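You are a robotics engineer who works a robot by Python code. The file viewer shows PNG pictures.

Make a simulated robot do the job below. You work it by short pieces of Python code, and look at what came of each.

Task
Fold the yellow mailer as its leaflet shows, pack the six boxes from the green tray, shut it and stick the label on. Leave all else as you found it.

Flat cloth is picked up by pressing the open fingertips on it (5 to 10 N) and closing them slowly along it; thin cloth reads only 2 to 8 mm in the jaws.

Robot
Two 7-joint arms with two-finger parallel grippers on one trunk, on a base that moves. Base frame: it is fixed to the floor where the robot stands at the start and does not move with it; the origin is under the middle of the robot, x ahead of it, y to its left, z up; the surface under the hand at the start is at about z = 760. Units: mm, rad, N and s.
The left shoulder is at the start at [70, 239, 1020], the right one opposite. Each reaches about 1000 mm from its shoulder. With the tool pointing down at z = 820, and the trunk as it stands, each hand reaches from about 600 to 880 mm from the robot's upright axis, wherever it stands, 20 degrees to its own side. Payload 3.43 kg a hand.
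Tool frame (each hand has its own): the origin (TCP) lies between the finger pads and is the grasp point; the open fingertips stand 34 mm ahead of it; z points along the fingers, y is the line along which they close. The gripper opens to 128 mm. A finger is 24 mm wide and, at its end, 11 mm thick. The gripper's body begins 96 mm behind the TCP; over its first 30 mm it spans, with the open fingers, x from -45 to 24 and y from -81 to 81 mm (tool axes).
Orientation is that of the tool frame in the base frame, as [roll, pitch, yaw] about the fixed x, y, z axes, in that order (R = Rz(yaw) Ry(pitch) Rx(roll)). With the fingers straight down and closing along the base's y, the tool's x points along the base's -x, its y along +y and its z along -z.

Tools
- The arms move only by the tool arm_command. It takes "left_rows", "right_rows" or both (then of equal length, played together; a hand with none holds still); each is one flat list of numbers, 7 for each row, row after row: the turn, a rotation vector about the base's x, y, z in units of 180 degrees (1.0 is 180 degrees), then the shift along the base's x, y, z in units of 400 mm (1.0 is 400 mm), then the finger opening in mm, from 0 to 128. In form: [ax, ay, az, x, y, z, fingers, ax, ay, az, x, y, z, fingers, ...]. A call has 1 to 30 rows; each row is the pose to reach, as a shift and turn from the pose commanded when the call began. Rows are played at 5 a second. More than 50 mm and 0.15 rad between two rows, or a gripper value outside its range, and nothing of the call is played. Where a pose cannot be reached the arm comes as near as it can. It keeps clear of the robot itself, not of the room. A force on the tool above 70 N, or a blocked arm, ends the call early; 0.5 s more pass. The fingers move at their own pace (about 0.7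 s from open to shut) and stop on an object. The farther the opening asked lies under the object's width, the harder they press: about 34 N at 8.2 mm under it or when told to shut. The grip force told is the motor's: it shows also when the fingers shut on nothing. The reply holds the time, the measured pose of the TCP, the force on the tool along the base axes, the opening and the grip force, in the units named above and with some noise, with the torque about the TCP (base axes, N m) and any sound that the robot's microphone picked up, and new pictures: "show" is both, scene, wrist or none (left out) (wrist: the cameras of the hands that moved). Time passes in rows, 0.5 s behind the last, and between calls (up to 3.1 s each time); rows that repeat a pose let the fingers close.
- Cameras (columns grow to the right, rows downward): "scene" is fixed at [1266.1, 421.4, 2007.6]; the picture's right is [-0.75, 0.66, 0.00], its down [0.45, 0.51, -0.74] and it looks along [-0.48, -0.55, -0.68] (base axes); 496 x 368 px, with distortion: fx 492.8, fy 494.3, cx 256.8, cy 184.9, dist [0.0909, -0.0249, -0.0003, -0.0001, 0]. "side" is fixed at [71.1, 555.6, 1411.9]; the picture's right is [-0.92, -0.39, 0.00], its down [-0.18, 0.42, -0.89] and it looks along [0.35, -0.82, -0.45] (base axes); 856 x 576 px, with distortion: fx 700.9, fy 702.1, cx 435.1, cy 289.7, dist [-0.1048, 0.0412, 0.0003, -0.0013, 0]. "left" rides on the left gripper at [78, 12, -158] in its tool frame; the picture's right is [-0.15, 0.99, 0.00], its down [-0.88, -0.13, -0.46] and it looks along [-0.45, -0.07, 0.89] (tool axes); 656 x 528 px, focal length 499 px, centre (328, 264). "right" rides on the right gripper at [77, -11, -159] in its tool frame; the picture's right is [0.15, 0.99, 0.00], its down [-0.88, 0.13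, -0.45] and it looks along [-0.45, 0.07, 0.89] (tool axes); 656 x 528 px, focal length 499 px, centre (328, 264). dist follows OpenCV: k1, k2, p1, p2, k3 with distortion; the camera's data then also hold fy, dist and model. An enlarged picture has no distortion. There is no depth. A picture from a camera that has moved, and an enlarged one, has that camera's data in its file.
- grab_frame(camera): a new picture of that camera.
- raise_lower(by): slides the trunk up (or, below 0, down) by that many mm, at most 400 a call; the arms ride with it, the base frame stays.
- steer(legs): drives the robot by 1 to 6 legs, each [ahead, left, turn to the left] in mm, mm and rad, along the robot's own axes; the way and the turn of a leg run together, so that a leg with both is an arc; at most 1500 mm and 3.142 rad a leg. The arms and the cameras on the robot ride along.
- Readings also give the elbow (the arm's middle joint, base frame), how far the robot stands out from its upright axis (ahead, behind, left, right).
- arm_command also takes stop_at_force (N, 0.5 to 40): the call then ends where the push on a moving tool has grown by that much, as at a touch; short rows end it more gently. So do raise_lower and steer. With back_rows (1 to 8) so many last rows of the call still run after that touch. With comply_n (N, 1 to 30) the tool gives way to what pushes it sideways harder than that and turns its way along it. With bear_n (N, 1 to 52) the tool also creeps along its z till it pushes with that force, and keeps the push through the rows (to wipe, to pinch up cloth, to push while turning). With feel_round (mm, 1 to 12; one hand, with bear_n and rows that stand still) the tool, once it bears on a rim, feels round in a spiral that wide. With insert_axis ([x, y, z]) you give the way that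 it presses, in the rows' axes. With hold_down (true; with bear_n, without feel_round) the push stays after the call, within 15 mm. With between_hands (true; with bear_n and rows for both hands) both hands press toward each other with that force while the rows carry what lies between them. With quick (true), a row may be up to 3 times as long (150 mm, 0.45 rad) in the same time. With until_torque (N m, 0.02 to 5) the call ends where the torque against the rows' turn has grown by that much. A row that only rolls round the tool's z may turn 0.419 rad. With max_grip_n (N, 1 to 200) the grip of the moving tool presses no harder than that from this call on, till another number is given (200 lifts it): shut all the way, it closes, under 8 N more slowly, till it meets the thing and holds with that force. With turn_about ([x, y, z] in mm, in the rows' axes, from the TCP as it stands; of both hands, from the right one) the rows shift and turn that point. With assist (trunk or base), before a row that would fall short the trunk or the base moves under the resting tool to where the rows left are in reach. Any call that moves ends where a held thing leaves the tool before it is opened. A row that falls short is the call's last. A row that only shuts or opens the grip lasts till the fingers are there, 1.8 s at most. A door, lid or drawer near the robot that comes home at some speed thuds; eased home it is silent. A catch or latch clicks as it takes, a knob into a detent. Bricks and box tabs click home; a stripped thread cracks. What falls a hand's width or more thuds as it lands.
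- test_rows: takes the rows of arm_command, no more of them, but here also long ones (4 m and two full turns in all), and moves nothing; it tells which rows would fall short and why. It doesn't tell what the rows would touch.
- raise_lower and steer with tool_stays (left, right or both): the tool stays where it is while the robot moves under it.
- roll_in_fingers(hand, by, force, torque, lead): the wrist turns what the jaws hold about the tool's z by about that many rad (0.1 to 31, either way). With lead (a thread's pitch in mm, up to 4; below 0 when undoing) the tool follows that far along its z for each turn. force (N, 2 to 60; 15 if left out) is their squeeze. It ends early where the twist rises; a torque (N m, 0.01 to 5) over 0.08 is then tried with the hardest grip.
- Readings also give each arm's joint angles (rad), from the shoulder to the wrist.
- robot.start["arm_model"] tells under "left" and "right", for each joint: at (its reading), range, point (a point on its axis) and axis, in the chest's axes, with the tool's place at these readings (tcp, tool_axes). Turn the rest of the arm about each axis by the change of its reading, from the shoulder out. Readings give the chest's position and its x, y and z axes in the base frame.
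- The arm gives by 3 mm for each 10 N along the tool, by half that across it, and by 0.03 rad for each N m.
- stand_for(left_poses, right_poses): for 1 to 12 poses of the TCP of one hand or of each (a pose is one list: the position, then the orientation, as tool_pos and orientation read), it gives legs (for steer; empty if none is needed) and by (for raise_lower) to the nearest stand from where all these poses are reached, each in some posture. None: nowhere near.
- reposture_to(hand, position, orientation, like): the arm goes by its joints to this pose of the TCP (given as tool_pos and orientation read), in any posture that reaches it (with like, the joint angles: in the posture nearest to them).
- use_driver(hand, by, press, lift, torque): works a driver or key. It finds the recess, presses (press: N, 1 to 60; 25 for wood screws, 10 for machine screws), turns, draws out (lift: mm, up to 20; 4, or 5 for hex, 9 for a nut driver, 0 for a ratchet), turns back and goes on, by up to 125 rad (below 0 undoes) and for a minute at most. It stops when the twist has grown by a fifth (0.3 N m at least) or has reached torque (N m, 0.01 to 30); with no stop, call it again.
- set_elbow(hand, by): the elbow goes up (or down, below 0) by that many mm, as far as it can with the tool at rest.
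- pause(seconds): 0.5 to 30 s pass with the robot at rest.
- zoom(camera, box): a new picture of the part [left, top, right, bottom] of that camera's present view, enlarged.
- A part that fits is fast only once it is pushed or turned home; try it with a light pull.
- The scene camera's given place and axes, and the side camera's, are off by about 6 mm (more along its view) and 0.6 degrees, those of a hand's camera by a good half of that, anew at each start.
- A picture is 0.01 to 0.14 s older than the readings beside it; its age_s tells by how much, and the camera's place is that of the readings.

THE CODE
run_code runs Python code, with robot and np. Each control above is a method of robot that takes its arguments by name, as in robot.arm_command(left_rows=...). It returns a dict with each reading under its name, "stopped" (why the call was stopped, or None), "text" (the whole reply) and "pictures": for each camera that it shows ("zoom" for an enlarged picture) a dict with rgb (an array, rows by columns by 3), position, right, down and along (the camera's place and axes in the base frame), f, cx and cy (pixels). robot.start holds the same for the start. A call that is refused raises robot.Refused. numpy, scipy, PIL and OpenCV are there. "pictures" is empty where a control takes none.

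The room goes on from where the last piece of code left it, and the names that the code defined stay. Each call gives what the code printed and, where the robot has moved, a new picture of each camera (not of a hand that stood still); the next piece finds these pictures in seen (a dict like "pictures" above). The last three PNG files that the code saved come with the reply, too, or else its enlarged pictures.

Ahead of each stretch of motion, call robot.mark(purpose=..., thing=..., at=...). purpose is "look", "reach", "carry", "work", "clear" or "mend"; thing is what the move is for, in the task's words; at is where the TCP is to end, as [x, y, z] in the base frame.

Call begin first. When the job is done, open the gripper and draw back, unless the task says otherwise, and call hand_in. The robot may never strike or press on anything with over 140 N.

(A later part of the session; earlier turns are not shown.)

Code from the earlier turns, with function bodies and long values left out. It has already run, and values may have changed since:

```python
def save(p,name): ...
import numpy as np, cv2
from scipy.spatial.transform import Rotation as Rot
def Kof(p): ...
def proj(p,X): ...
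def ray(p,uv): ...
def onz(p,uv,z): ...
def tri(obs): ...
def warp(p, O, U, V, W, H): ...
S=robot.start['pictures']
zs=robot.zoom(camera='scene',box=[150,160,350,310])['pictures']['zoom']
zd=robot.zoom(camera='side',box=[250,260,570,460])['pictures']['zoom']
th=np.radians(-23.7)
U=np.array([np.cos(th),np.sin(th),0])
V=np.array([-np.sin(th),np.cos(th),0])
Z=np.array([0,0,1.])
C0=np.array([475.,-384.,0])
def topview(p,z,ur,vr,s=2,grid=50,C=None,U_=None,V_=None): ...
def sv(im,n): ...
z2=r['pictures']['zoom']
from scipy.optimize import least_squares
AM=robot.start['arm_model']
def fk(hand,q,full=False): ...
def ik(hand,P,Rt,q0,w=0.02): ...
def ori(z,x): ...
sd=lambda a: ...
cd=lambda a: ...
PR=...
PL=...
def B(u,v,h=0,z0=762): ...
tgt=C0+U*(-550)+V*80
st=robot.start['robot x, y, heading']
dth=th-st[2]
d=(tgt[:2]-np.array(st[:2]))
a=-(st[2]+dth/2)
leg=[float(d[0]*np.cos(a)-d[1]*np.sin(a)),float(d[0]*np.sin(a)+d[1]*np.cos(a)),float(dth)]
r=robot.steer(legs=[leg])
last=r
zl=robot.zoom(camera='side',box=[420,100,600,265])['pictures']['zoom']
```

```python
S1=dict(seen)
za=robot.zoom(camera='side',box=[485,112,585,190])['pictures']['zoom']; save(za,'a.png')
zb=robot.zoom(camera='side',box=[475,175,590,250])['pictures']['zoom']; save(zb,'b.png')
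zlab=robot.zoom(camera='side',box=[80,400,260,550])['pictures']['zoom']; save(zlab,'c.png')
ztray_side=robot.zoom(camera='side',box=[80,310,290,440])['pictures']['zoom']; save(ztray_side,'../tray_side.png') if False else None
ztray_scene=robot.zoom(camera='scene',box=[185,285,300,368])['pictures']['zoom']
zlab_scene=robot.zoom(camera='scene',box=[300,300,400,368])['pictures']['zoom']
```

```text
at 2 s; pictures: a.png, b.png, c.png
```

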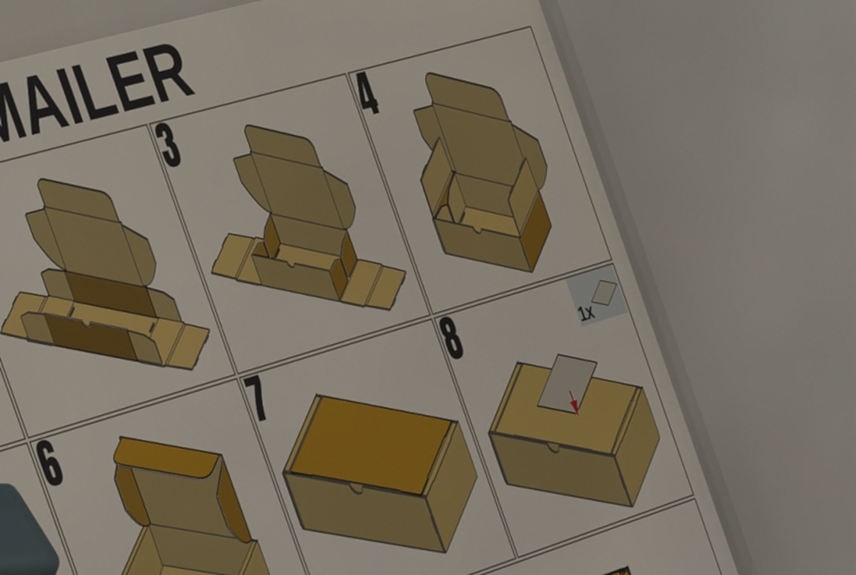

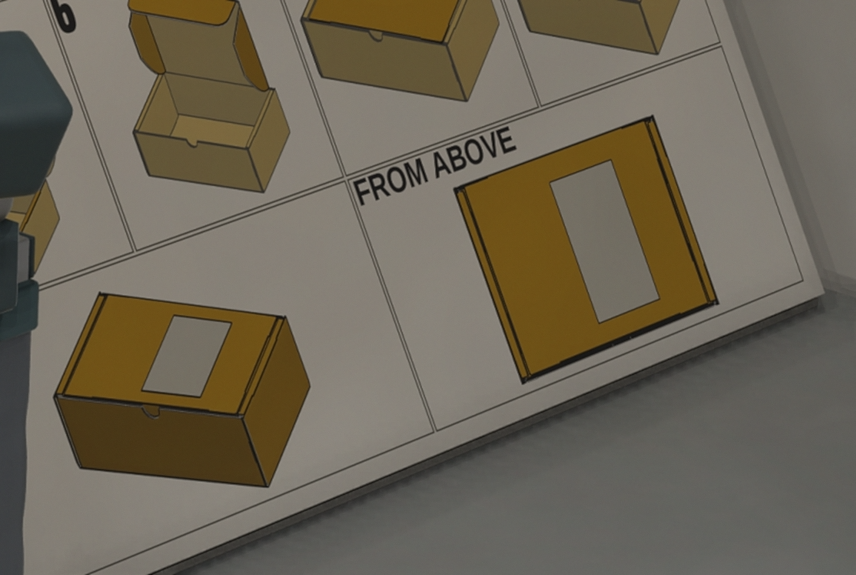

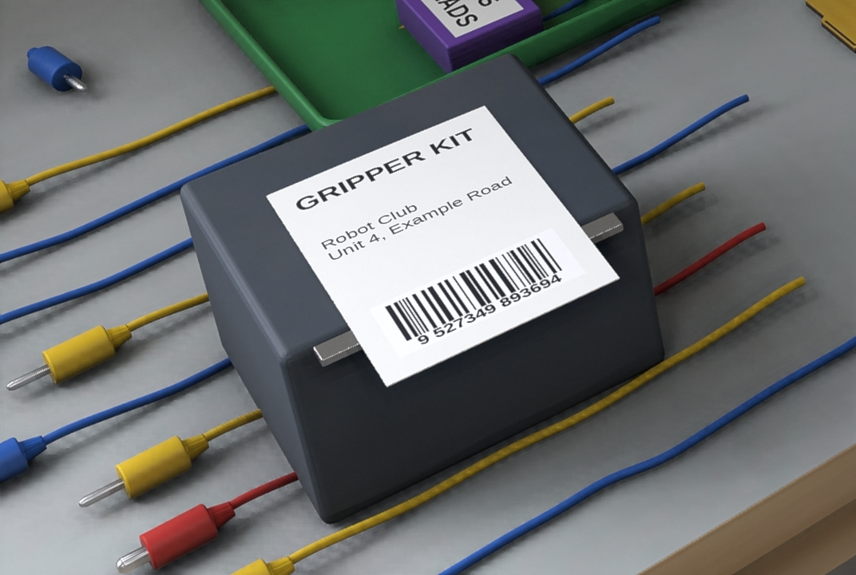

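```python
R1=last
def Rof(r,h): return Rot.from_euler('xyz',r[h+'_orientation']).as_matrix()
def Pof(r,h): return np.array(r[h+'_tool_pos'],float)
ims=[topview(p,763,(-170,180),(-290,300),s=1.6) for p in (S1['left'],S['left'],S['right'])]
sv(np.vstack(ims),'a.png')
def mark(p,pts,scale=1):
    im=np.asarray(p['rgb']).astype(np.uint8).copy()
    if scale!=1: im=cv2.resize(im,None,fx=scale,fy=scale,interpolation=cv2.INTER_CUBIC)
    for X in pts:
        uv=(proj(p,X)+0.5)*scale-0.5; cv2.circle(im,(int(round(uv[0])),int(round(uv[1]))),2,(255,0,0),-1)
    return im
def tips(r,h):
    P=Pof(r,h);R=Rof(r,h);w=r[h+'_grip_width']/2
    return [P+R@np.array([x,y,34]) for y in (-w,w) for x in (-12,12)]
sv(np.hstack([mark(S1['left'],tips(R1,'left')),mark(S1['right'],tips(R1,'right'))]),'b.png')
zf=robot.zoom(camera='side',box=[380,230,500,320])['pictures']['zoom']
zg=robot.zoom(camera='scene',box=[255,150,335,230])['pictures']['zoom']
a=mark(zf,tips(R1,'left'));b=mark(zg,tips(R1,'left'),1.5)
H=max(a.shape[0],b.shape[0]);pad=lambda im:np.pad(im,((0,H-im.shape[0]),(0,0),(0,0)))
sv(np.hstack([pad(a),pad(b)]),'c.png')
```

```text
at 2 s; pictures: a.png, b.png, c.png
```

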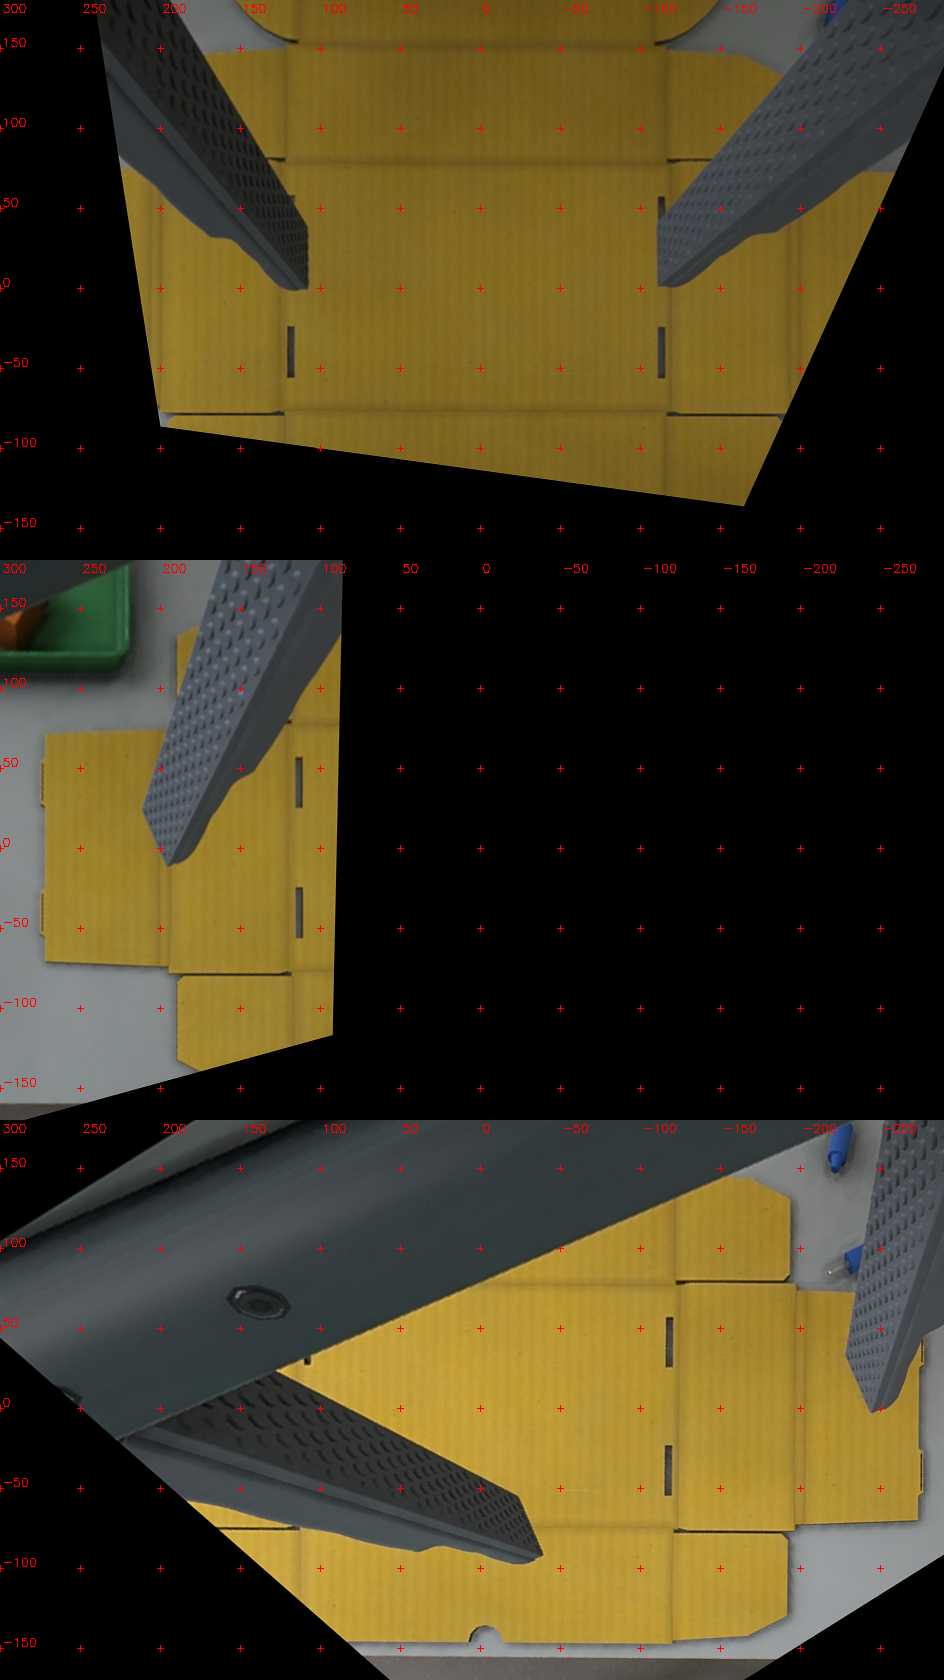

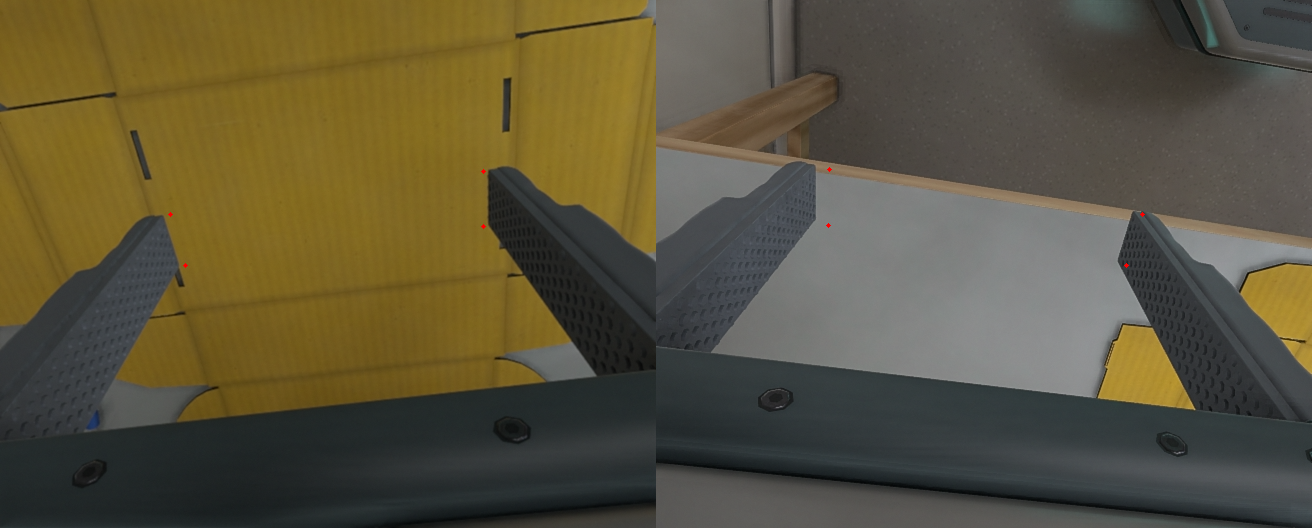

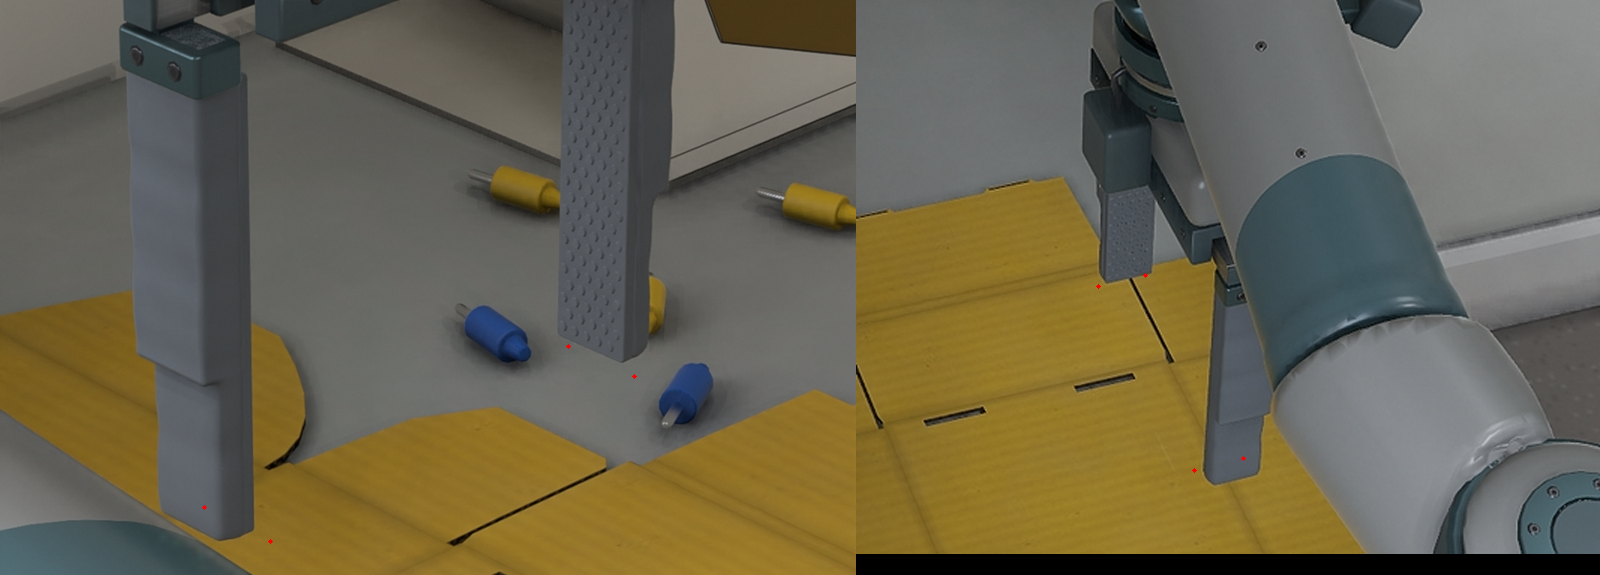

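```python
def yel(p):
    a=np.asarray(p['rgb']).astype(np.float32); return (a[...,0]+a[...,1])/2-a[...,2]
def slotc(p,uv,r):
    Y=yel(p);x,y=int(uv[0]),int(uv[1]);w=Y[max(y-r,0):y+r+1,max(x-r,0):x+r+1]
    m=np.median(w);k=np.clip((m-w)/m,0,1);n,lab=cv2.connectedComponents((k>0.4).astype(np.uint8))
    yy,xx=np.mgrid[:w.shape[0],:w.shape[1]];cx=x-max(x-r,0);cy=y-max(y-r,0)
    best=min(range(1,n),key=lambda i:np.hypot(xx[lab==i]-cx,yy[lab==i]-cy).min())
    mk=cv2.dilate((lab==best).astype(np.uint8),np.ones((3,3)))*k
    return np.array([(mk*xx).sum()/mk.sum()+max(x-r,0),(mk*yy).sum()/mk.sum()+max(y-r,0)])
OBS=[] # cam, picture, name, uv
for cam,p,rr,dd in [('scene',zs,18,{'FL':(372,230),'BL':(314,244),'FR':(315,111),'BR':(261,123)}),
   ('side',zd,26,{'FL':(377,366),'BL':(294,311),'FR':(636,230),'BR':(551,187)}),
   ('left',S['left'],32,{'FL':(37,141),'BL':(36,253)}),
   ('left',S1['left'],34,{'FL':(507,104),'FR':(141,155)}),
   ('right',S['right'],26,{'FR':(345,215),'BR':(288,297)}),
   ('scene',zg,30,{'FR':(166,255),'BR':(66,277)})]:
    for k,uv in dd.items():
        c=slotc(p,uv,rr);OBS.append((cam,p,k,c));print(cam,k,c.round(1))
OBS+=[('scene',zs,'LIF',(441.5,320)),('side',zd,'LIF',(194,503.5)),('left',S['left'],'LIF',(292.5,161)),
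 ('scene',zs,'RIF',(302,38.7)),('side',zd,'RIF',(816.5,168.5)),('right',S['right'],'RIF',(157.5,49)),('right',S1['right'],'RIF',(465.5,324)),
 ('scene',zs,'RIB',(211.5,55)),('side',zd,'RIB',(668,101.5)),
 ('scene',zs,'LIB',(334.5,348)),('left',S['left'],'LIB',(251,336)),
 ('scene',zs,'RDF',(95.5,128.5)),('side',zd,'RDF',(402,59)),('scene',zs,'LDF',(152.5,325))]
# fingertip pad corners: (cam,pic,reading,hand,sx,sy,uv)
TOBS=[('left',S1['left'],R1,'left',1,-1,(162.5,215.5)),('left',S1['left'],R1,'left',-1,-1,(179,265)),('left',S1['left'],R1,'left',1,1,(489,170)),('left',S1['left'],R1,'left',-1,1,(489,226)),
('right',S1['right'],R1,'right',1,-1,(159.5,164.5)),('right',S1['right'],R1,'right',-1,-1,(159.5,220)),('right',S1['right'],R1,'right',1,1,(477,211.5)),('right',S1['right'],R1,'right',-1,1,(462,260)),
('side',zf,R1,'left',-1,-1,(558,333)),('side',zf,R1,'left',1,-1,(622,361)),('side',zf,R1,'left',1,1,(254,528)),
('side',z2,robot.start,'right',-1,-1,(368,314)),('side',z2,robot.start,'right',1,-1,(438,324)),
('scene',zg,R1,'left',-1,-1,((1107-856)/1.5,282/1.5)),('scene',zg,R1,'left',1,-1,((1152-856)/1.5,272/1.5))]
CAMS=['scene','side','left','right']
def corr(p,c):
    A=np.c_[p['right'],p['down'],p['along']]
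    u_,_,vt=np.linalg.svd(A);A=u_@vt
    A2=A@Rot.from_rotvec(c[3:]).as_matrix()
    q=dict(p);q['position']=np.asarray(p['position'])+A@c[:3];q['right'],q['down'],q['along']=A2[:,0],A2[:,1],A2[:,2]
    return q
SYM={'FL':(0,-1,1),'BL':(0,1,1),'FR':(0,-1,-1),'BR':(0,1,-1),'LIF':(1,-1,1),'LIB':(1,1,1),'RIF':(1,-1,-1),'RIB':(1,1,-1),'RDF':(2,1,-1),'LDF':(2,1,1)}
def fitcal(zfix=None,extra=None):
    def res(x):
        cs={k:x[6*i:6*i+6] for i,k in enumerate(CAMS)};bx,by,bz,ba=x[24:28];dims=x[28:34].reshape(3,2);dw=x[34]
        Ub=np.array([np.cos(ba),np.sin(ba),0]);Vb=np.array([-np.sin(ba),np.cos(ba),0]);out=[]
        for cam,p,k,uv in OBS:
            i,su,sv_=SYM[k];X=np.array([bx,by,bz])+Ub*su*dims[i,0]+Vb*sv_*dims[i,1]
            q=corr(p,cs[cam]);dist=np.linalg.norm(X-q['position'])
            out+=list((proj(q,X)-uv)*dist/p['f']/(0.9 if cam in('left','right') else 0.6))
        for cam,p,r,h,sx,sy,uv in TOBS:
            X=Pof(r,h)+Rof(r,h)@np.array([12*sx,sy*(r[h+'_grip_width']/2+dw),34])
            q=corr(p,cs[cam]);dist=np.linalg.norm(X-q['position'])
            out+=list((proj(q,X)-uv)*dist/p['f']/0.7)
        for k in CAMS:
            s=1 if k in('scene','side') else 0.55
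            out+=list(cs[k][:3]/(4*s))+list(cs[k][3:]/(0.007*s))
        out.append(dw/1.5)
        if zfix is not None: out.append((bz-zfix)/0.3)
        return np.array(out)
    x0=np.r_[np.zeros(24),C0[0],C0[1],763,th,40,114,70,272,268,174,0]
    s=least_squares(res,x0,x_scale=np.r_[np.tile([1,1,1,.002,.002,.002],4),1,1,1,.002,np.ones(7)])
    return s
s=fitcal();x=s.x
print(x[:24].reshape(4,6).round(4),x[24:].round(3),np.degrees(x[27]));print(s.fun.round(1))
print(np.sqrt(np.diag(np.linalg.inv(s.jac.T@s.jac)))[24:28])
```

```text
scene FL [371.9 229.7]
scene BL [313.3 244.5]
scene FR [314.3 111.3]
scene BR [260.8 123.5]
side FL [377.4 365.9]
side BL [294.1 311.4]
side FR [635.8 229.8]
side BR [551.3 186.6]
left FL [ 36.8 140.4]
left BL [ 36.  252.8]
left FL [506.1 104.3]
left FR [140.3 154.3]
right FR [343.9 214.9]
right BR [286.9 296.5]
scene FR [165.1 254.6]
scene BR [ 65.  277.3]
[[-2.0419e+00 -3.7520e-01  3.2236e+00 -9.0000e-04 -1.2000e-03 -6.4000e-03]
 [ 5.3460e-01  2.6596e+00 -2.8925e+00 -8.0000e-04  2.6000e-03 -5.0000e-03]
 [-1.8120e-01 -1.0645e+00  4.1731e+00 -3.8000e-03  2.0000e-03 -3.0000e-03]
 [ 3.4759e+00  1.0705e+00 -1.4353e+00 -5.0000e-03  3.8000e-03 -3.1000e-03]] [ 4.77176e+02 -3.82420e+02  7.62591e+02 -4.10000e-01  4.03930e+01
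  1.14449e+02  7.06610e+01  2.71395e+02  2.68475e+02  1.73968e+02
  1.23100e+00] -23.515479371750466
[ 0.9  0.4  1.2 -0.6  1.9  0.1  1.6 -0.6  1.3 -0.9  0.9 -1.   0.9  0.2
  0.5 -0.   0.8  0.4  0.6  0.3 -0.7 -0.3 -0.6  0.2 -0.6  0.1  0.1  0.2
  1.3 -0.4  1.3 -1.3  0.3 -0.6 -1.3  2.   0.9 -0.3 -4.3 -1.5 -1.1 -0.
 -0.7  1.1  0.9  0.1  0.   3.4 -0.2  1.6 -3.6  1.6 -0.9  0.7 -0.5 -0.3
  0.2 -0.8  0.3 -1.   0.1 -1.1  0.1  0.5 -0.1 -0.4 -0.3 -0.   0.2 -0.5
  0.2 -0.5  0.4 -0.8 -0.1  0.7 -0.5 -0.4  0.5  0.2 -0.7 -0.2 -0.6 -0.8
  0.   0.1 -1.1  0.6  0.5  0.2 -0.5 -0.1  0.8 -0.1 -0.2 -0.9  0.1  0.7
 -0.7 -0.1  0.4 -0.7 -0.1 -0.5  1.9 -1.   0.5 -0.8  1.6  0.5 -0.7 -1.3
  1.  -0.8  0.8]
[0.35849797 0.43520133 0.53773097 0.00147907]
at 2 s; pictures: none, as the robot has not moved
```

```python
def setcal(x):
    global CAL,C0,U,V,th,ZT
    CAL={k:x[6*i:6*i+6] for i,k in enumerate(CAMS)}
    th=x[27];U=np.array([np.cos(th),np.sin(th),0]);V=np.array([-np.sin(th),np.cos(th),0]);C0=np.array([x[24],x[25],0]);ZT=x[26]-3
setcal(x)
def cc(cam,p): return corr(p,CAL[cam])
def B(u,v,h=0): return C0+U*u+V*v+Z*(ZT+h)
def toB(X): X=np.asarray(X,float);d=X-C0;return np.array([d@U,d@V,X[2]-ZT])
for k in SYM:
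    o=[(cc(cam,p),uv) for cam,p,n,uv in OBS if n==k]
    if len(o)>1:
        X,e=tri(o);print(k,toB(X).round(1),e)
for nm,a,b in [('front notch R',(412,157),(652,360)),('fr ear tip',(360,66),(812,238)),('fl ear',(459,257),(381,491)),('bl ear',(264,308),(158,330))]:
    X,e=tri([(cc('scene',zs),a),(cc('side',zd),b)]);print(nm,toB(X).round(1),e)
sv(topview(cc('scene',zs),ZT+3,(-170,380),(-300,300),s=2),'a.png')
sv(topview(cc('side',zd),ZT+3,(-170,380),(-300,300),s=2),'b.png')
```

```text
FL [-40.2 114.6   3. ] [0.5, 0.8, 0.8, 0.4]
BL [ 41. 114.   2.] [0.1, 0.6, 0.5]
FR [ -40.  -114.3    2.8] [0.8, 0.2, 0.5, 0.8, 0.4]
BR [  41.1 -114.6    2.3] [0.3, 0.3, 0.5, 0.2]
LIF [-70.4 270.8   3.2] [0.9, 0.7, 0.2]
LIB [ 68.6 271.9   4.4] [0.0, 0.0]
RIF [ -71.7 -271.3    2.9] [1.8, 0.5, 0.0, 1.4]
RIB [  70.5 -271.8    4.5] [0.6, 0.6]
RDF [ 268.3 -173.7    2.7] [0.1, 0.1]
front notch R [-146.    -6.3   -4.4] [7.4, 7.4]
fr ear tip [-134.4 -182.1    8.7] [1.7, 1.7]
fl ear [-130.4  189.3    2.9] [0.4, 0.4]
bl ear [123.8 164.7 -31.4] [1.9, 1.9]
at 2 s; pictures: a.png, b.png
```

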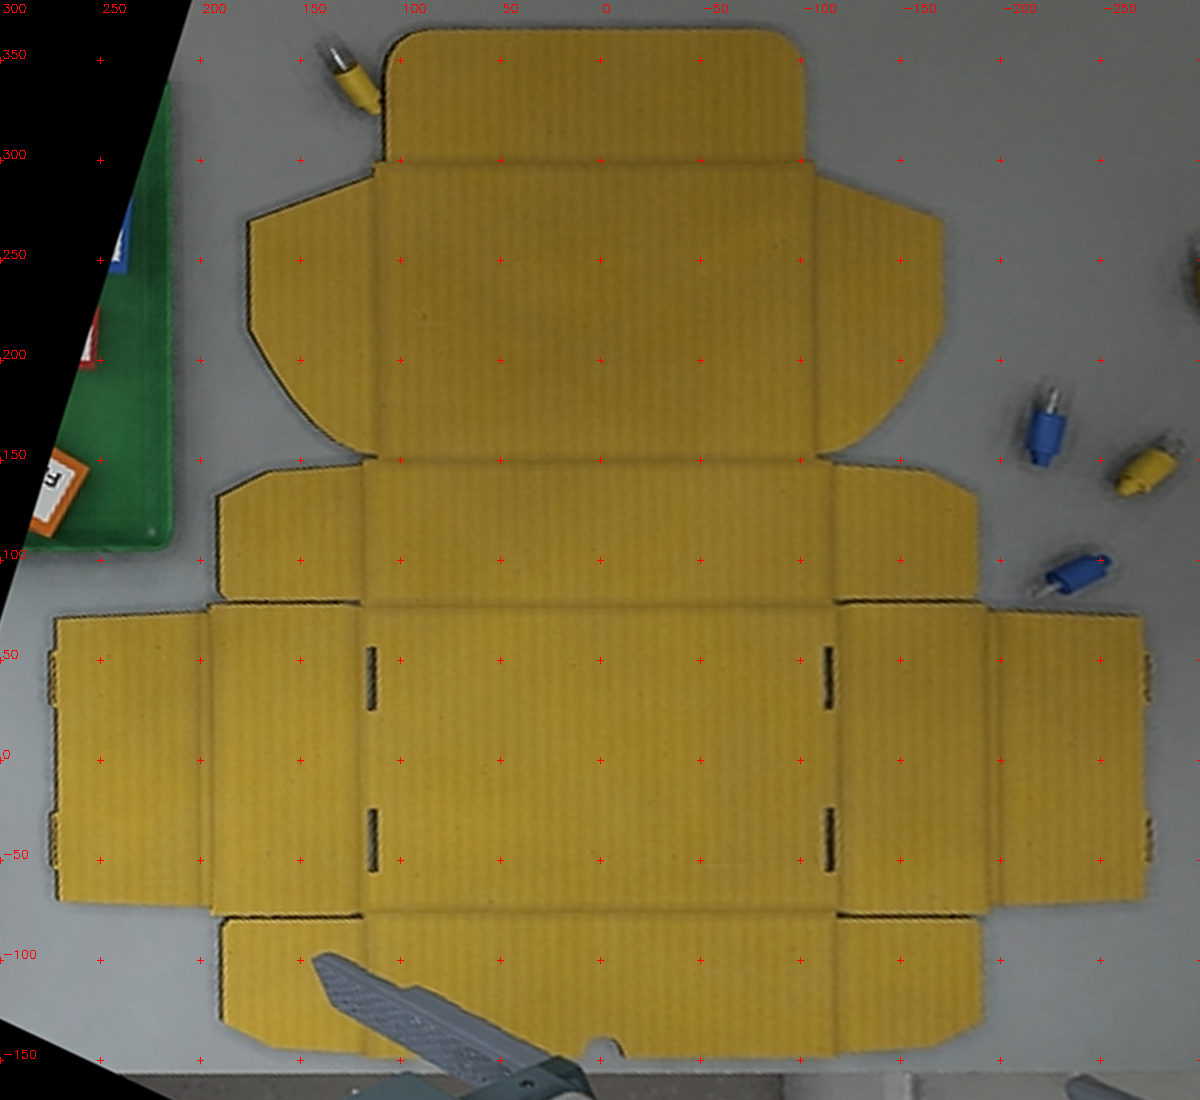

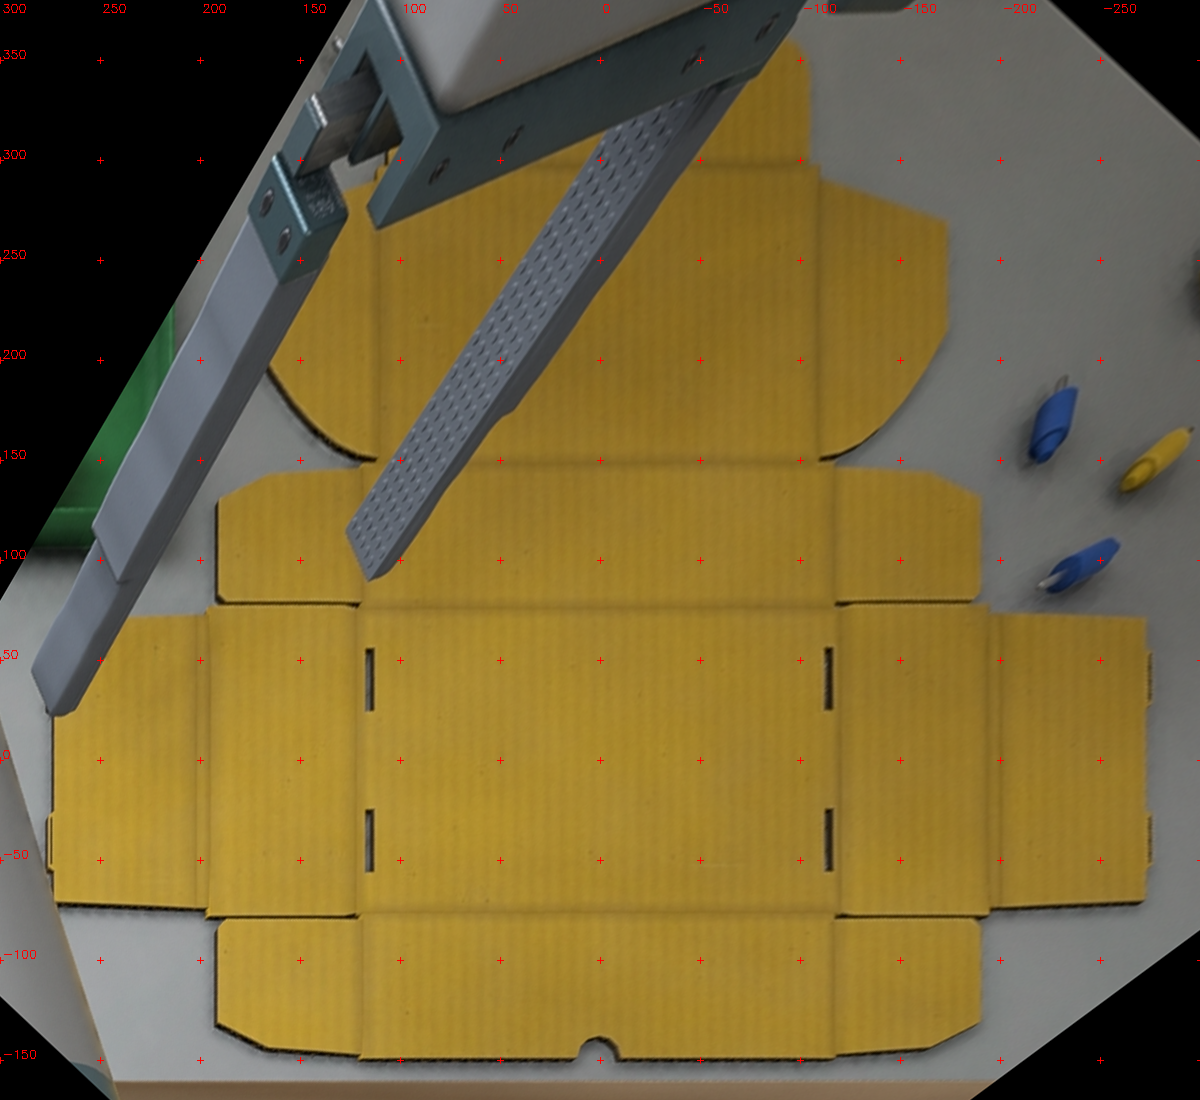

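```python
from scipy.spatial.transform import Slerp, RotationSpline
from scipy.interpolate import CubicSpline, PchipInterpolator
def RB(): return np.c_[U,V,Z]
def O(z,x): return RB()@ori(z,x)          # orientation from box-frame directions
def pose(pt,R,off=(0,0,0),g=None):        # tool point 'off' at box-frame point pt
    return (B(*pt)-R@np.array(off,float),R,g)
CMD={h:(Pof(last,h),Rof(last,h),128.) for h in('left','right')}
def sync(h,r=None,g=None):
    r=r or last;CMD[h]=(Pof(r,h),Rof(r,h),CMD[h][2] if g is None else g)
def path(h,wps,step=38,rstep=0.125,n=None,ease=True,smooth=True,start=None):
    W=[start or CMD[h]]
    for w in wps: W.append((np.asarray(w[0],float),w[1],W[-1][2] if w[2] is None else w[2]))
    c=[max(np.linalg.norm(b[0]-a[0])/step,Rot.from_matrix(b[1]@a[1].T).magnitude()/rstep,1e-3) for a,b in zip(W,W[1:])]
    s=np.r_[0,np.cumsum(c)]
    if n is None: n=int(np.ceil(s[-1]*(1.12 if ease else 1)+(1 if ease else 0)))
    t=np.arange(1,n+1)/n
    if ease and n>2:
        v=np.ones(n);v[0]=0.6;v[-1]=0.45
        if n>6: v[-2]=0.8
        t=np.cumsum(v)/v.sum()
    t=np.clip(t*s[-1],0,s[-1])
    Pw=np.array([w[0] for w in W])
    Pp=PchipInterpolator(s,Pw)(t) if smooth and len(W)>2 else np.c_[[np.interp(t,s,Pw[:,i]) for i in range(3)]].T
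    Rr=Slerp(s,Rot.from_matrix([w[1] for w in W]))(t).as_matrix()
    G=np.interp(t,s,[w[2] for w in W])
    return [(Pp[i],Rr[i],float(G[i])) for i in range(n)]
def torows(h,ps):
    P0,R0,_=CMD[h];out=[]
    for P,R,g in ps:
        out+=list(Rot.from_matrix(R@R0.T).as_rotvec()/np.pi)+list((P-P0)/400)+[float(np.clip(g,0,128))]
    return [float(v) for v in out]
def both(L,R):
    a={}
    if L and R:
        n=max(len(L),len(R));L=L+[L[-1]]*(n-len(L));R=R+[R[-1]]*(n-len(R))
    if L:a['left_rows']=torows('left',L)
    if R:a['right_rows']=torows('right',R)
    return a
def test(L=None,R=None):
    r=robot.test_rows(**both(L,R));print(r['text']);return r
def status(r):
    for h in('left','right'):
        Rm=RB().T@Rof(r,h)
        print(h,'tcp',toB(Pof(r,h)).round(1),'cmd',toB(CMD[h][0]).round(1),'z',Rm[:,2].round(3),'x',Rm[:,0].round(3),'F',(RB().T@np.array(r[h+'_contact_force'])).round(1),'M',(RB().T@np.array(r[h+'_moment'])).round(2),'w',r[h+'_grip_width'],'gf',r[h+'_grip_force'],'q',r[h+'_joint angles'])
    keys=set(k for k in robot.start.keys())
    ex=[l for l in r['text'].split('\n') if l.split(':')[0] not in keys]
    print('t',r['time'],'chest',r['chest position'],'stopped:',r['stopped'],ex)
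def go(L=None,R=None,quiet=False,**kw):
    global last
    r=robot.arm_command(**both(L,R),**kw);last=r
    for h,ps in(('left',L),('right',R)):
        if ps:
            if r['stopped'] or 'bear_n' in kw or 'comply_n' in kw: sync(h,r,ps[-1][2])
            else: CMD[h]=ps[-1]
    if not quiet: status(r)
    return r
def lean(side,L,tw=0):  # side=+1: hand comes from the left
    return O([0,-side*sd(L),-cd(L)],[0,-side*cd(L),sd(L)])
RH=lean(1,55)
Lp=path('left',[pose((0,90,60),lean(1,45),(-12,0,34),16),pose((0,90,9),RH,(-12,0,34),16)])
def Rfront(al): return O([sd(al),0,-cd(al)],[0,1,0])
print(RB().T@Rfront(3))
# tool y = z cross x -> +u ; the near finger is at y=-64
Rp=path('right',[pose((-153,-40,70),Rfront(3),(0,-64,34),128),pose((-153,-30,12),Rfront(3),(0,-64,34),128)])
print(len(Lp),len(Rp))
t=test(Lp,Rp);print(t.keys())
```

```text
[[-4.37374004e-18  9.98629535e-01  5.23359562e-02]
 [ 1.00000000e+00  1.52248318e-17 -1.35910622e-18]
 [ 0.00000000e+00  5.23359562e-02 -9.98629535e-01]]
18 17
right hand would fall short: row 16, 17, 18 (row 16: joint 1, 2 at its end (1 is at the shoulder); short by 18.0 mm and 0.0 rad; another posture of the arm reaches the last pose; with assist the robot looks for a place from which the rows are in reach)
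dict_keys(['stopped', 'text', 'right hand would fall short', 'pictures'])
at 2 s; pictures: scene, side
```

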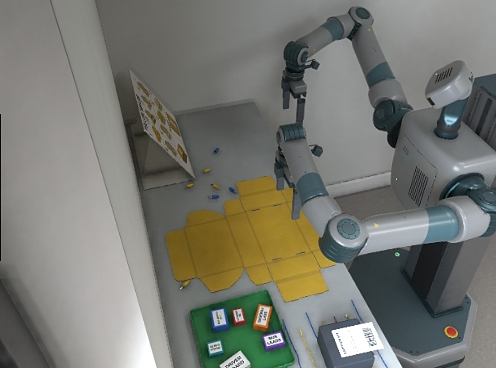

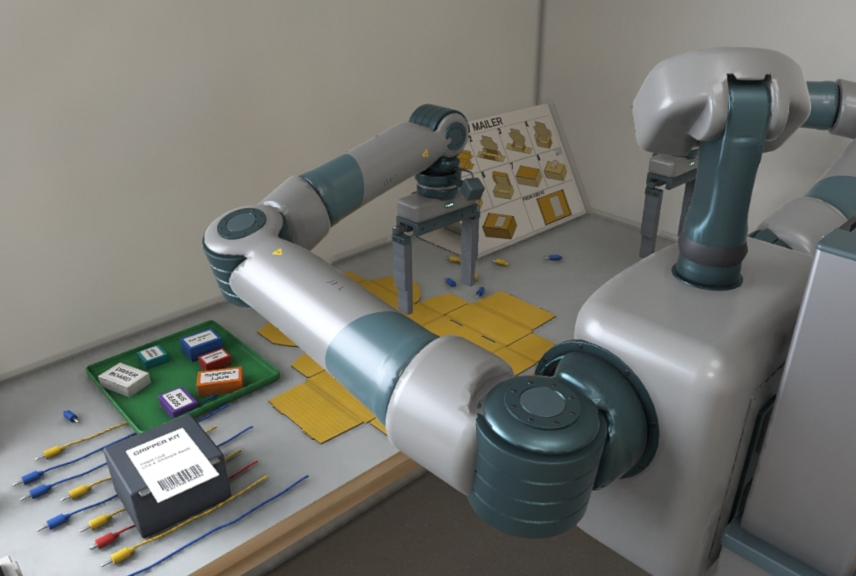

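```python
def simq(h,ps,q):
    out=[]
    for P,R,g in ps:
        ch=np.array(last['chest position']);A=np.array(last['chest axes']).T
        q,e,er=ik(h,A.T@(P-ch),A.T@R,np.array(q),w=0.05)
        pts=fk(h,q,True)[2];out.append((q.round(2),round(e,1),toB(ch+A@pts[3]).round(),toB(ch+A@pts[5]).round()))
    return out
for o in simq('left',Lp,last['left_joint angles'])[::4]+simq('left',Lp,last['left_joint angles'])[-1:]: print(o)
robot.mark(purpose='reach',thing='yellow mailer (hold its floor down)',at=Lp[-1][0].round().tolist())
r=go(L=Lp)
print(toB(r['left_elbow']))
```

```text
(array([ 1.72,  0.12, -1.39,  1.66, -1.37,  1.73, -1.5 ]), np.float64(0.0), array([-55., 345., 330.]), array([-22.,  15., 397.]))
(array([ 1.75,  0.29, -1.48,  1.69, -1.21,  1.5 , -1.27]), np.float64(0.0), array([-66., 419., 338.]), array([ 17.,  95., 384.]))
(array([ 1.69,  0.46, -1.49,  1.77, -1.16,  1.3 , -0.99]), np.float64(0.0), array([-84., 487., 310.]), array([ 32., 172., 352.]))
(array([ 1.6 ,  0.62, -1.5 ,  1.89, -1.2 ,  1.05, -0.68]), np.float64(0.0), array([-112.,  549.,  273.]), array([ 20., 239., 301.]))
(array([ 1.4 ,  0.76, -1.5 ,  1.97, -1.27,  0.75, -0.56]), np.float64(0.0), array([-152.,  598.,  204.]), array([  0., 296., 201.]))
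(array([ 1.33,  0.78, -1.48,  1.96, -1.25,  0.71, -0.64]), np.float64(0.0), array([-160.,  602.,  184.]), array([ -0., 304., 174.]))
left tcp [ -1.  111.2  38.5] cmd [ -0.  111.   38.3] z [ 0.004 -0.817 -0.576] x [ 0.002 -0.576  0.817] F [ 0.4 -0.4  0.4] M [-0.01 -0.01 -0.02] w 15.8 gf 0.1 q [1.14, 0.756, -1.22, 1.977, -1.386, 0.874, -0.564]
right tcp [-201.5 -411.6  178.3] cmd [-201.7 -410.2  179.5] z [-0.003  0.001 -1.   ] x [-1.    -0.008  0.003] F [-0.4  0.2 -0.5] M [ 0.   -0.01 -0.03] w 127.8 gf 0.1 q [0.442, 1.95, -0.225, 2.234, -1.154, 1.545, -2.609]
t 6.8 chest [11.0, -90.6, 1019.5] stopped: None ["left joints allow a turn about the tool's z of: [2.443, -5.236]"]
[-171.59423182  596.16434421  133.10907984]
at 7 s; pictures: scene, left, side
```

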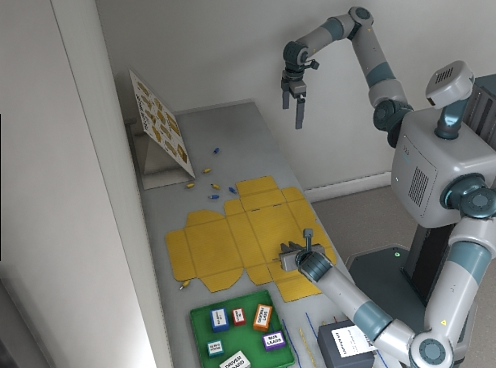

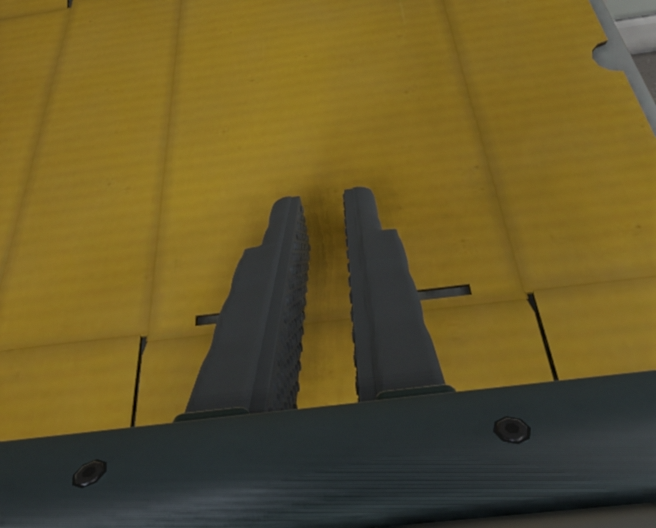

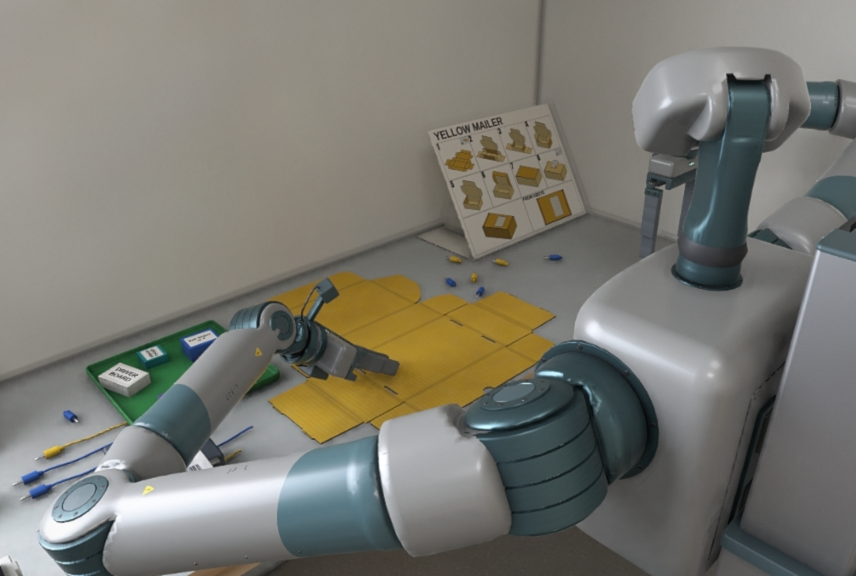

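```python
S2=dict(seen);R2=last
a=cv2.resize(zlab_scene['rgb'],None,fx=2,fy=2,interpolation=cv2.INTER_CUBIC);sv(a,'a.png')
a=cv2.resize(ztray_scene['rgb'],None,fx=2,fy=2,interpolation=cv2.INTER_CUBIC);sv(a,'b.png')
save(ztray_side,'c.png')
```

```text
at 7 s; pictures: a.png, b.png, c.png
```

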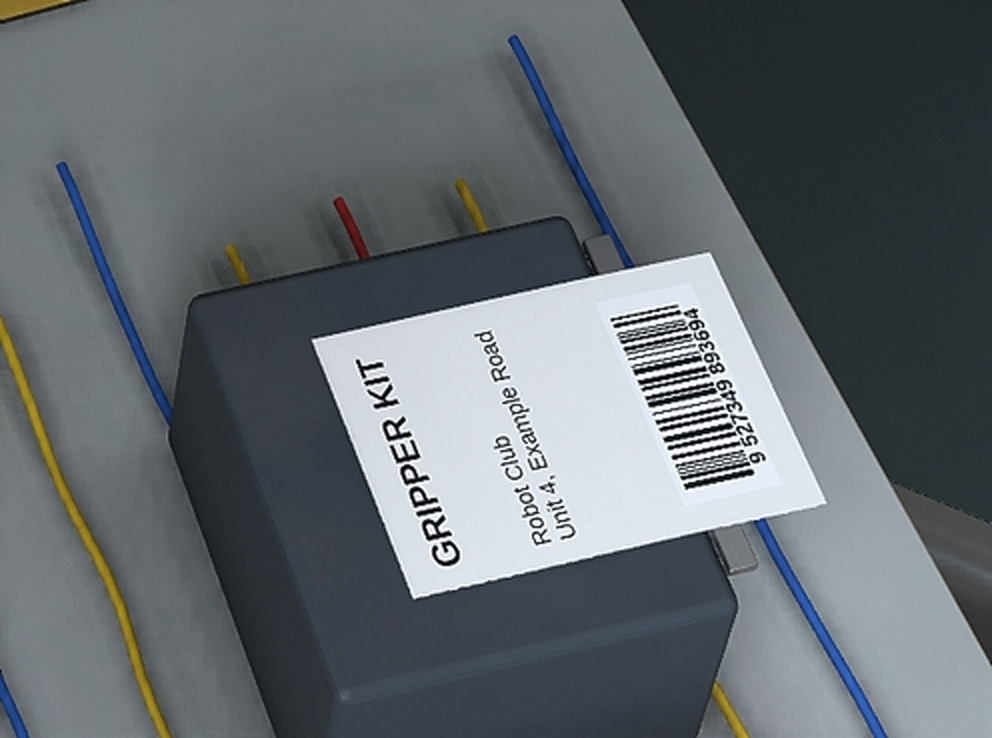

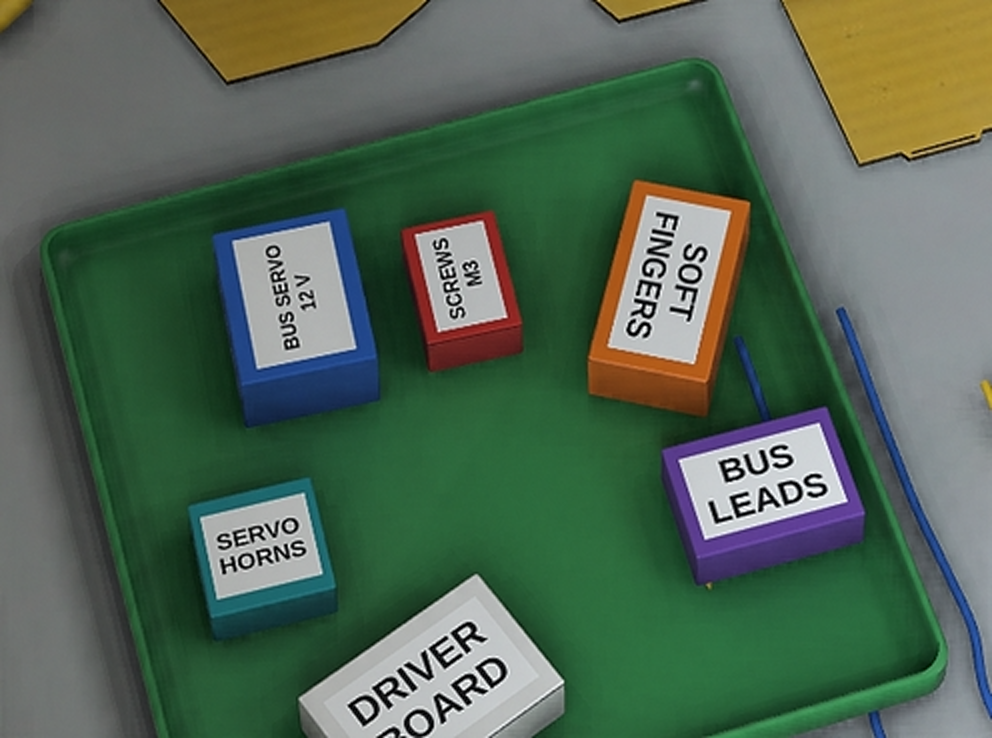

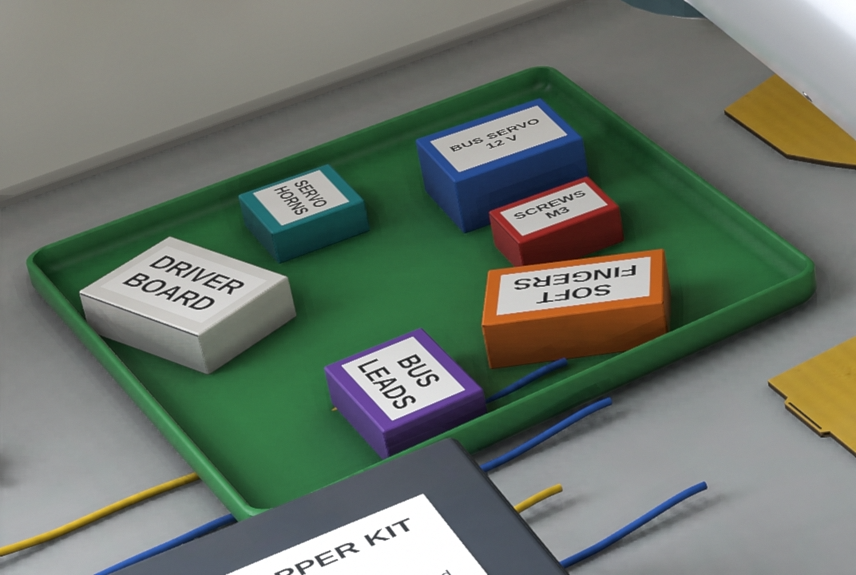

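```python
def T2(pa,a,pb,b):
    X,e=tri([(cc('scene',pa),((a[0]+.5)/2-.5,(a[1]+.5)/2-.5)),(cc('side',pb),b)]);return toB(X),e[0]
LAB={}
for nm,a,b in [('far right',(312,339),(485,106)),('far left',(413,599),(267,194)),('near right',(711,252),(620,279)),('near left',(826,503),(386,386)),('disp far left top',(342,697),(184,187)),('disp near left top',(733,602),(286,360)),('bar left',(745,570),(318,350))]:
    X,e=T2(zlab_scene,a,zlab,b);LAB[nm]=X;print(nm,X.round(1),e)
BOX={}
for nm,cs in {'blue':[((213,234),(541,99)),((345,209),(583,137)),((376,358),(458,182)),((241,386),(416,140))],
 'red':[((401,227),(586,177)),((495,211),(621,207)),((522,323),(521,241)),((426,342),(489,212))],
 'orange':[((636,181),(664,249)),((750,202),(668,302)),((708,379),(483,325)),((588,359),(486,270))],
 'purple':[((661,448),(422,328)),((827,407),(484,391)),((864,514),(386,431)),((695,556),(325,367))],
 'teal':[((188,495),(329,164)),((310,477),(366,201)),((335,594),(274,234)),((211,615),(239,196))],
 'white':[((299,696),(168,237)),((477,574),(288,278)),((564,680),(202,335))]}.items():
    P=[T2(ztray_scene,a,ztray_side,b) for a,b in cs];Q=np.array([p[0] for p in P]);BOX[nm]=Q
    print(nm,Q.round(1).tolist(),[p[1] for p in P],'sides',np.linalg.norm(Q[1]-Q[0]).round(1),np.linalg.norm(Q[2]-Q[1]).round(1))
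for a,b in [((700,60),(812,262)),((45,240),(545,68)),((940,660),(245,515))]: print(T2(ztray_scene,a,ztray_side,b))
# label spot on the leaflet
Hm=cv2.getPerspectiveTransform(np.float32([(455,188),(653,116),(718,303),(523,383)]),np.float32([(78,122),(78,-122),(-78,-122),(-78,122)]))
print(cv2.perspectiveTransform(np.float32([[(550,182),(611,160),(660,298),(599,323)]]),Hm))
```

```text
far right [  1.9 436.2  75.3] 0.8
far left [  7.2 511.8  75.5] 0.4
near right [-111.6  444.1   74.9] 1.3
near left [-106.   519.8   75.2] 1.3
disp far left top [ 34.3 529.7  72.6] 0.7
disp near left top [-71.2 536.8  73.1] 1.6
bar left [-77.2 529.7  75.5] 0.4
blue [[290.4, 250.8, 29.1], [246.4, 254.1, 29.6], [250.8, 310.4, 28.4], [294.8, 308.0, 29.0]] [0.3, 0.7, 0.8, 0.6] sides 44.1 56.4
red [[229.4, 262.3, 21.2], [197.6, 264.0, 20.5], [201.1, 308.0, 21.3], [232.9, 305.8, 20.5]] [0.4, 0.5, 0.6, 0.2] sides 31.8 44.1
orange [[150.1, 269.9, 25.0], [116.0, 288.0, 24.0], [150.5, 348.9, 25.3], [185.3, 330.3, 25.5]] [0.3, 0.5, 0.4, 0.2] sides 38.6 70.0
purple [[171.6, 365.1, 20.7], [116.1, 366.7, 20.5], [117.5, 405.5, 20.6], [172.8, 404.1, 20.6]] [0.2, 0.2, 0.1, 0.4] sides 55.5 38.8
teal [[319.2, 336.8, 19.4], [280.6, 339.3, 17.8], [283.0, 379.2, 16.9], [321.5, 376.7, 18.1]] [1.0, 0.6, 1.4, 0.1] sides 38.7 40.0
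white [[302.4, 413.4, 22.8], [239.7, 390.0, 22.1], [224.0, 431.4, 22.0]] [0.2, 0.2, 0.2] sides 67.0 44.3
(array([112.34105757, 223.97518303,  15.93670174]), 0.3)
(array([342.87401441, 224.46665457,  12.35392114]), 1.2)
(array([111.20200095, 460.10877397,  17.42113128]), 2.6)
[[[ 57.379215  18.331566]
  [ 56.974903 -57.319542]
  [-57.18625  -58.428276]
  [-57.442207  18.440626]]]
at 7 s; pictures: none, as the robot has not moved
```

```python
def tipB(r,h,off): return toB(Pof(r,h)+Rof(r,h)@np.array(off,float))
p=pose((0,90,3),RH,(-12,0,34),16)
robot.mark(purpose='work',thing='yellow mailer (hold its floor down)',at=p[0].round().tolist())
try:
    r=go(L=[pose((0,90,6),RH,(-12,0,34),16)]+[pose((0,90,4),RH,(-12,0,34),16)]*3,bear_n=16,insert_axis=[0,0,-1],hold_down=True)
    print(tipB(r,'left',(-12,0,34)),toB(r['left_elbow']))
except robot.Refused as e: print('refused',e)
```

```text
left tcp [  0.6 111.4  32.4] cmd [  0.6 111.4  32.4] z [ 0.006 -0.828 -0.561] x [-0.002 -0.561  0.828] F [ 0.4  0.6 19.6] M [-0.46  0.07  0.  ] w 15.8 gf 0.3 q [1.112, 0.756, -1.213, 1.967, -1.381, 0.855, -0.599]
right tcp [-201.9 -412.1  178.1] cmd [-201.7 -410.2  179.5] z [-0.003  0.001 -1.   ] x [-1.    -0.008  0.003] F [-0.1 -0.1 -0.3] M [-0.01 -0.   -0.02] w 127.8 gf 0.0 q [0.436, 1.948, -0.222, 2.232, -1.157, 1.543, -2.609]
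t 7.9 chest [8.9, -90.4, 1020.7] stopped: None ['left_mean force: [-0.43, 0.2, 20.36]', 'left_still pressing with: 16', 'right_mean force: [-0.32, 0.09, 0.11]', "left joints allow a turn about the tool's z of: [2.443, -5.236]"]
[ 0.86432749 90.01239764  3.3978212 ] [-177.43967524  596.56533202  123.70907984]
at 8 s; pictures: scene, left, side
```

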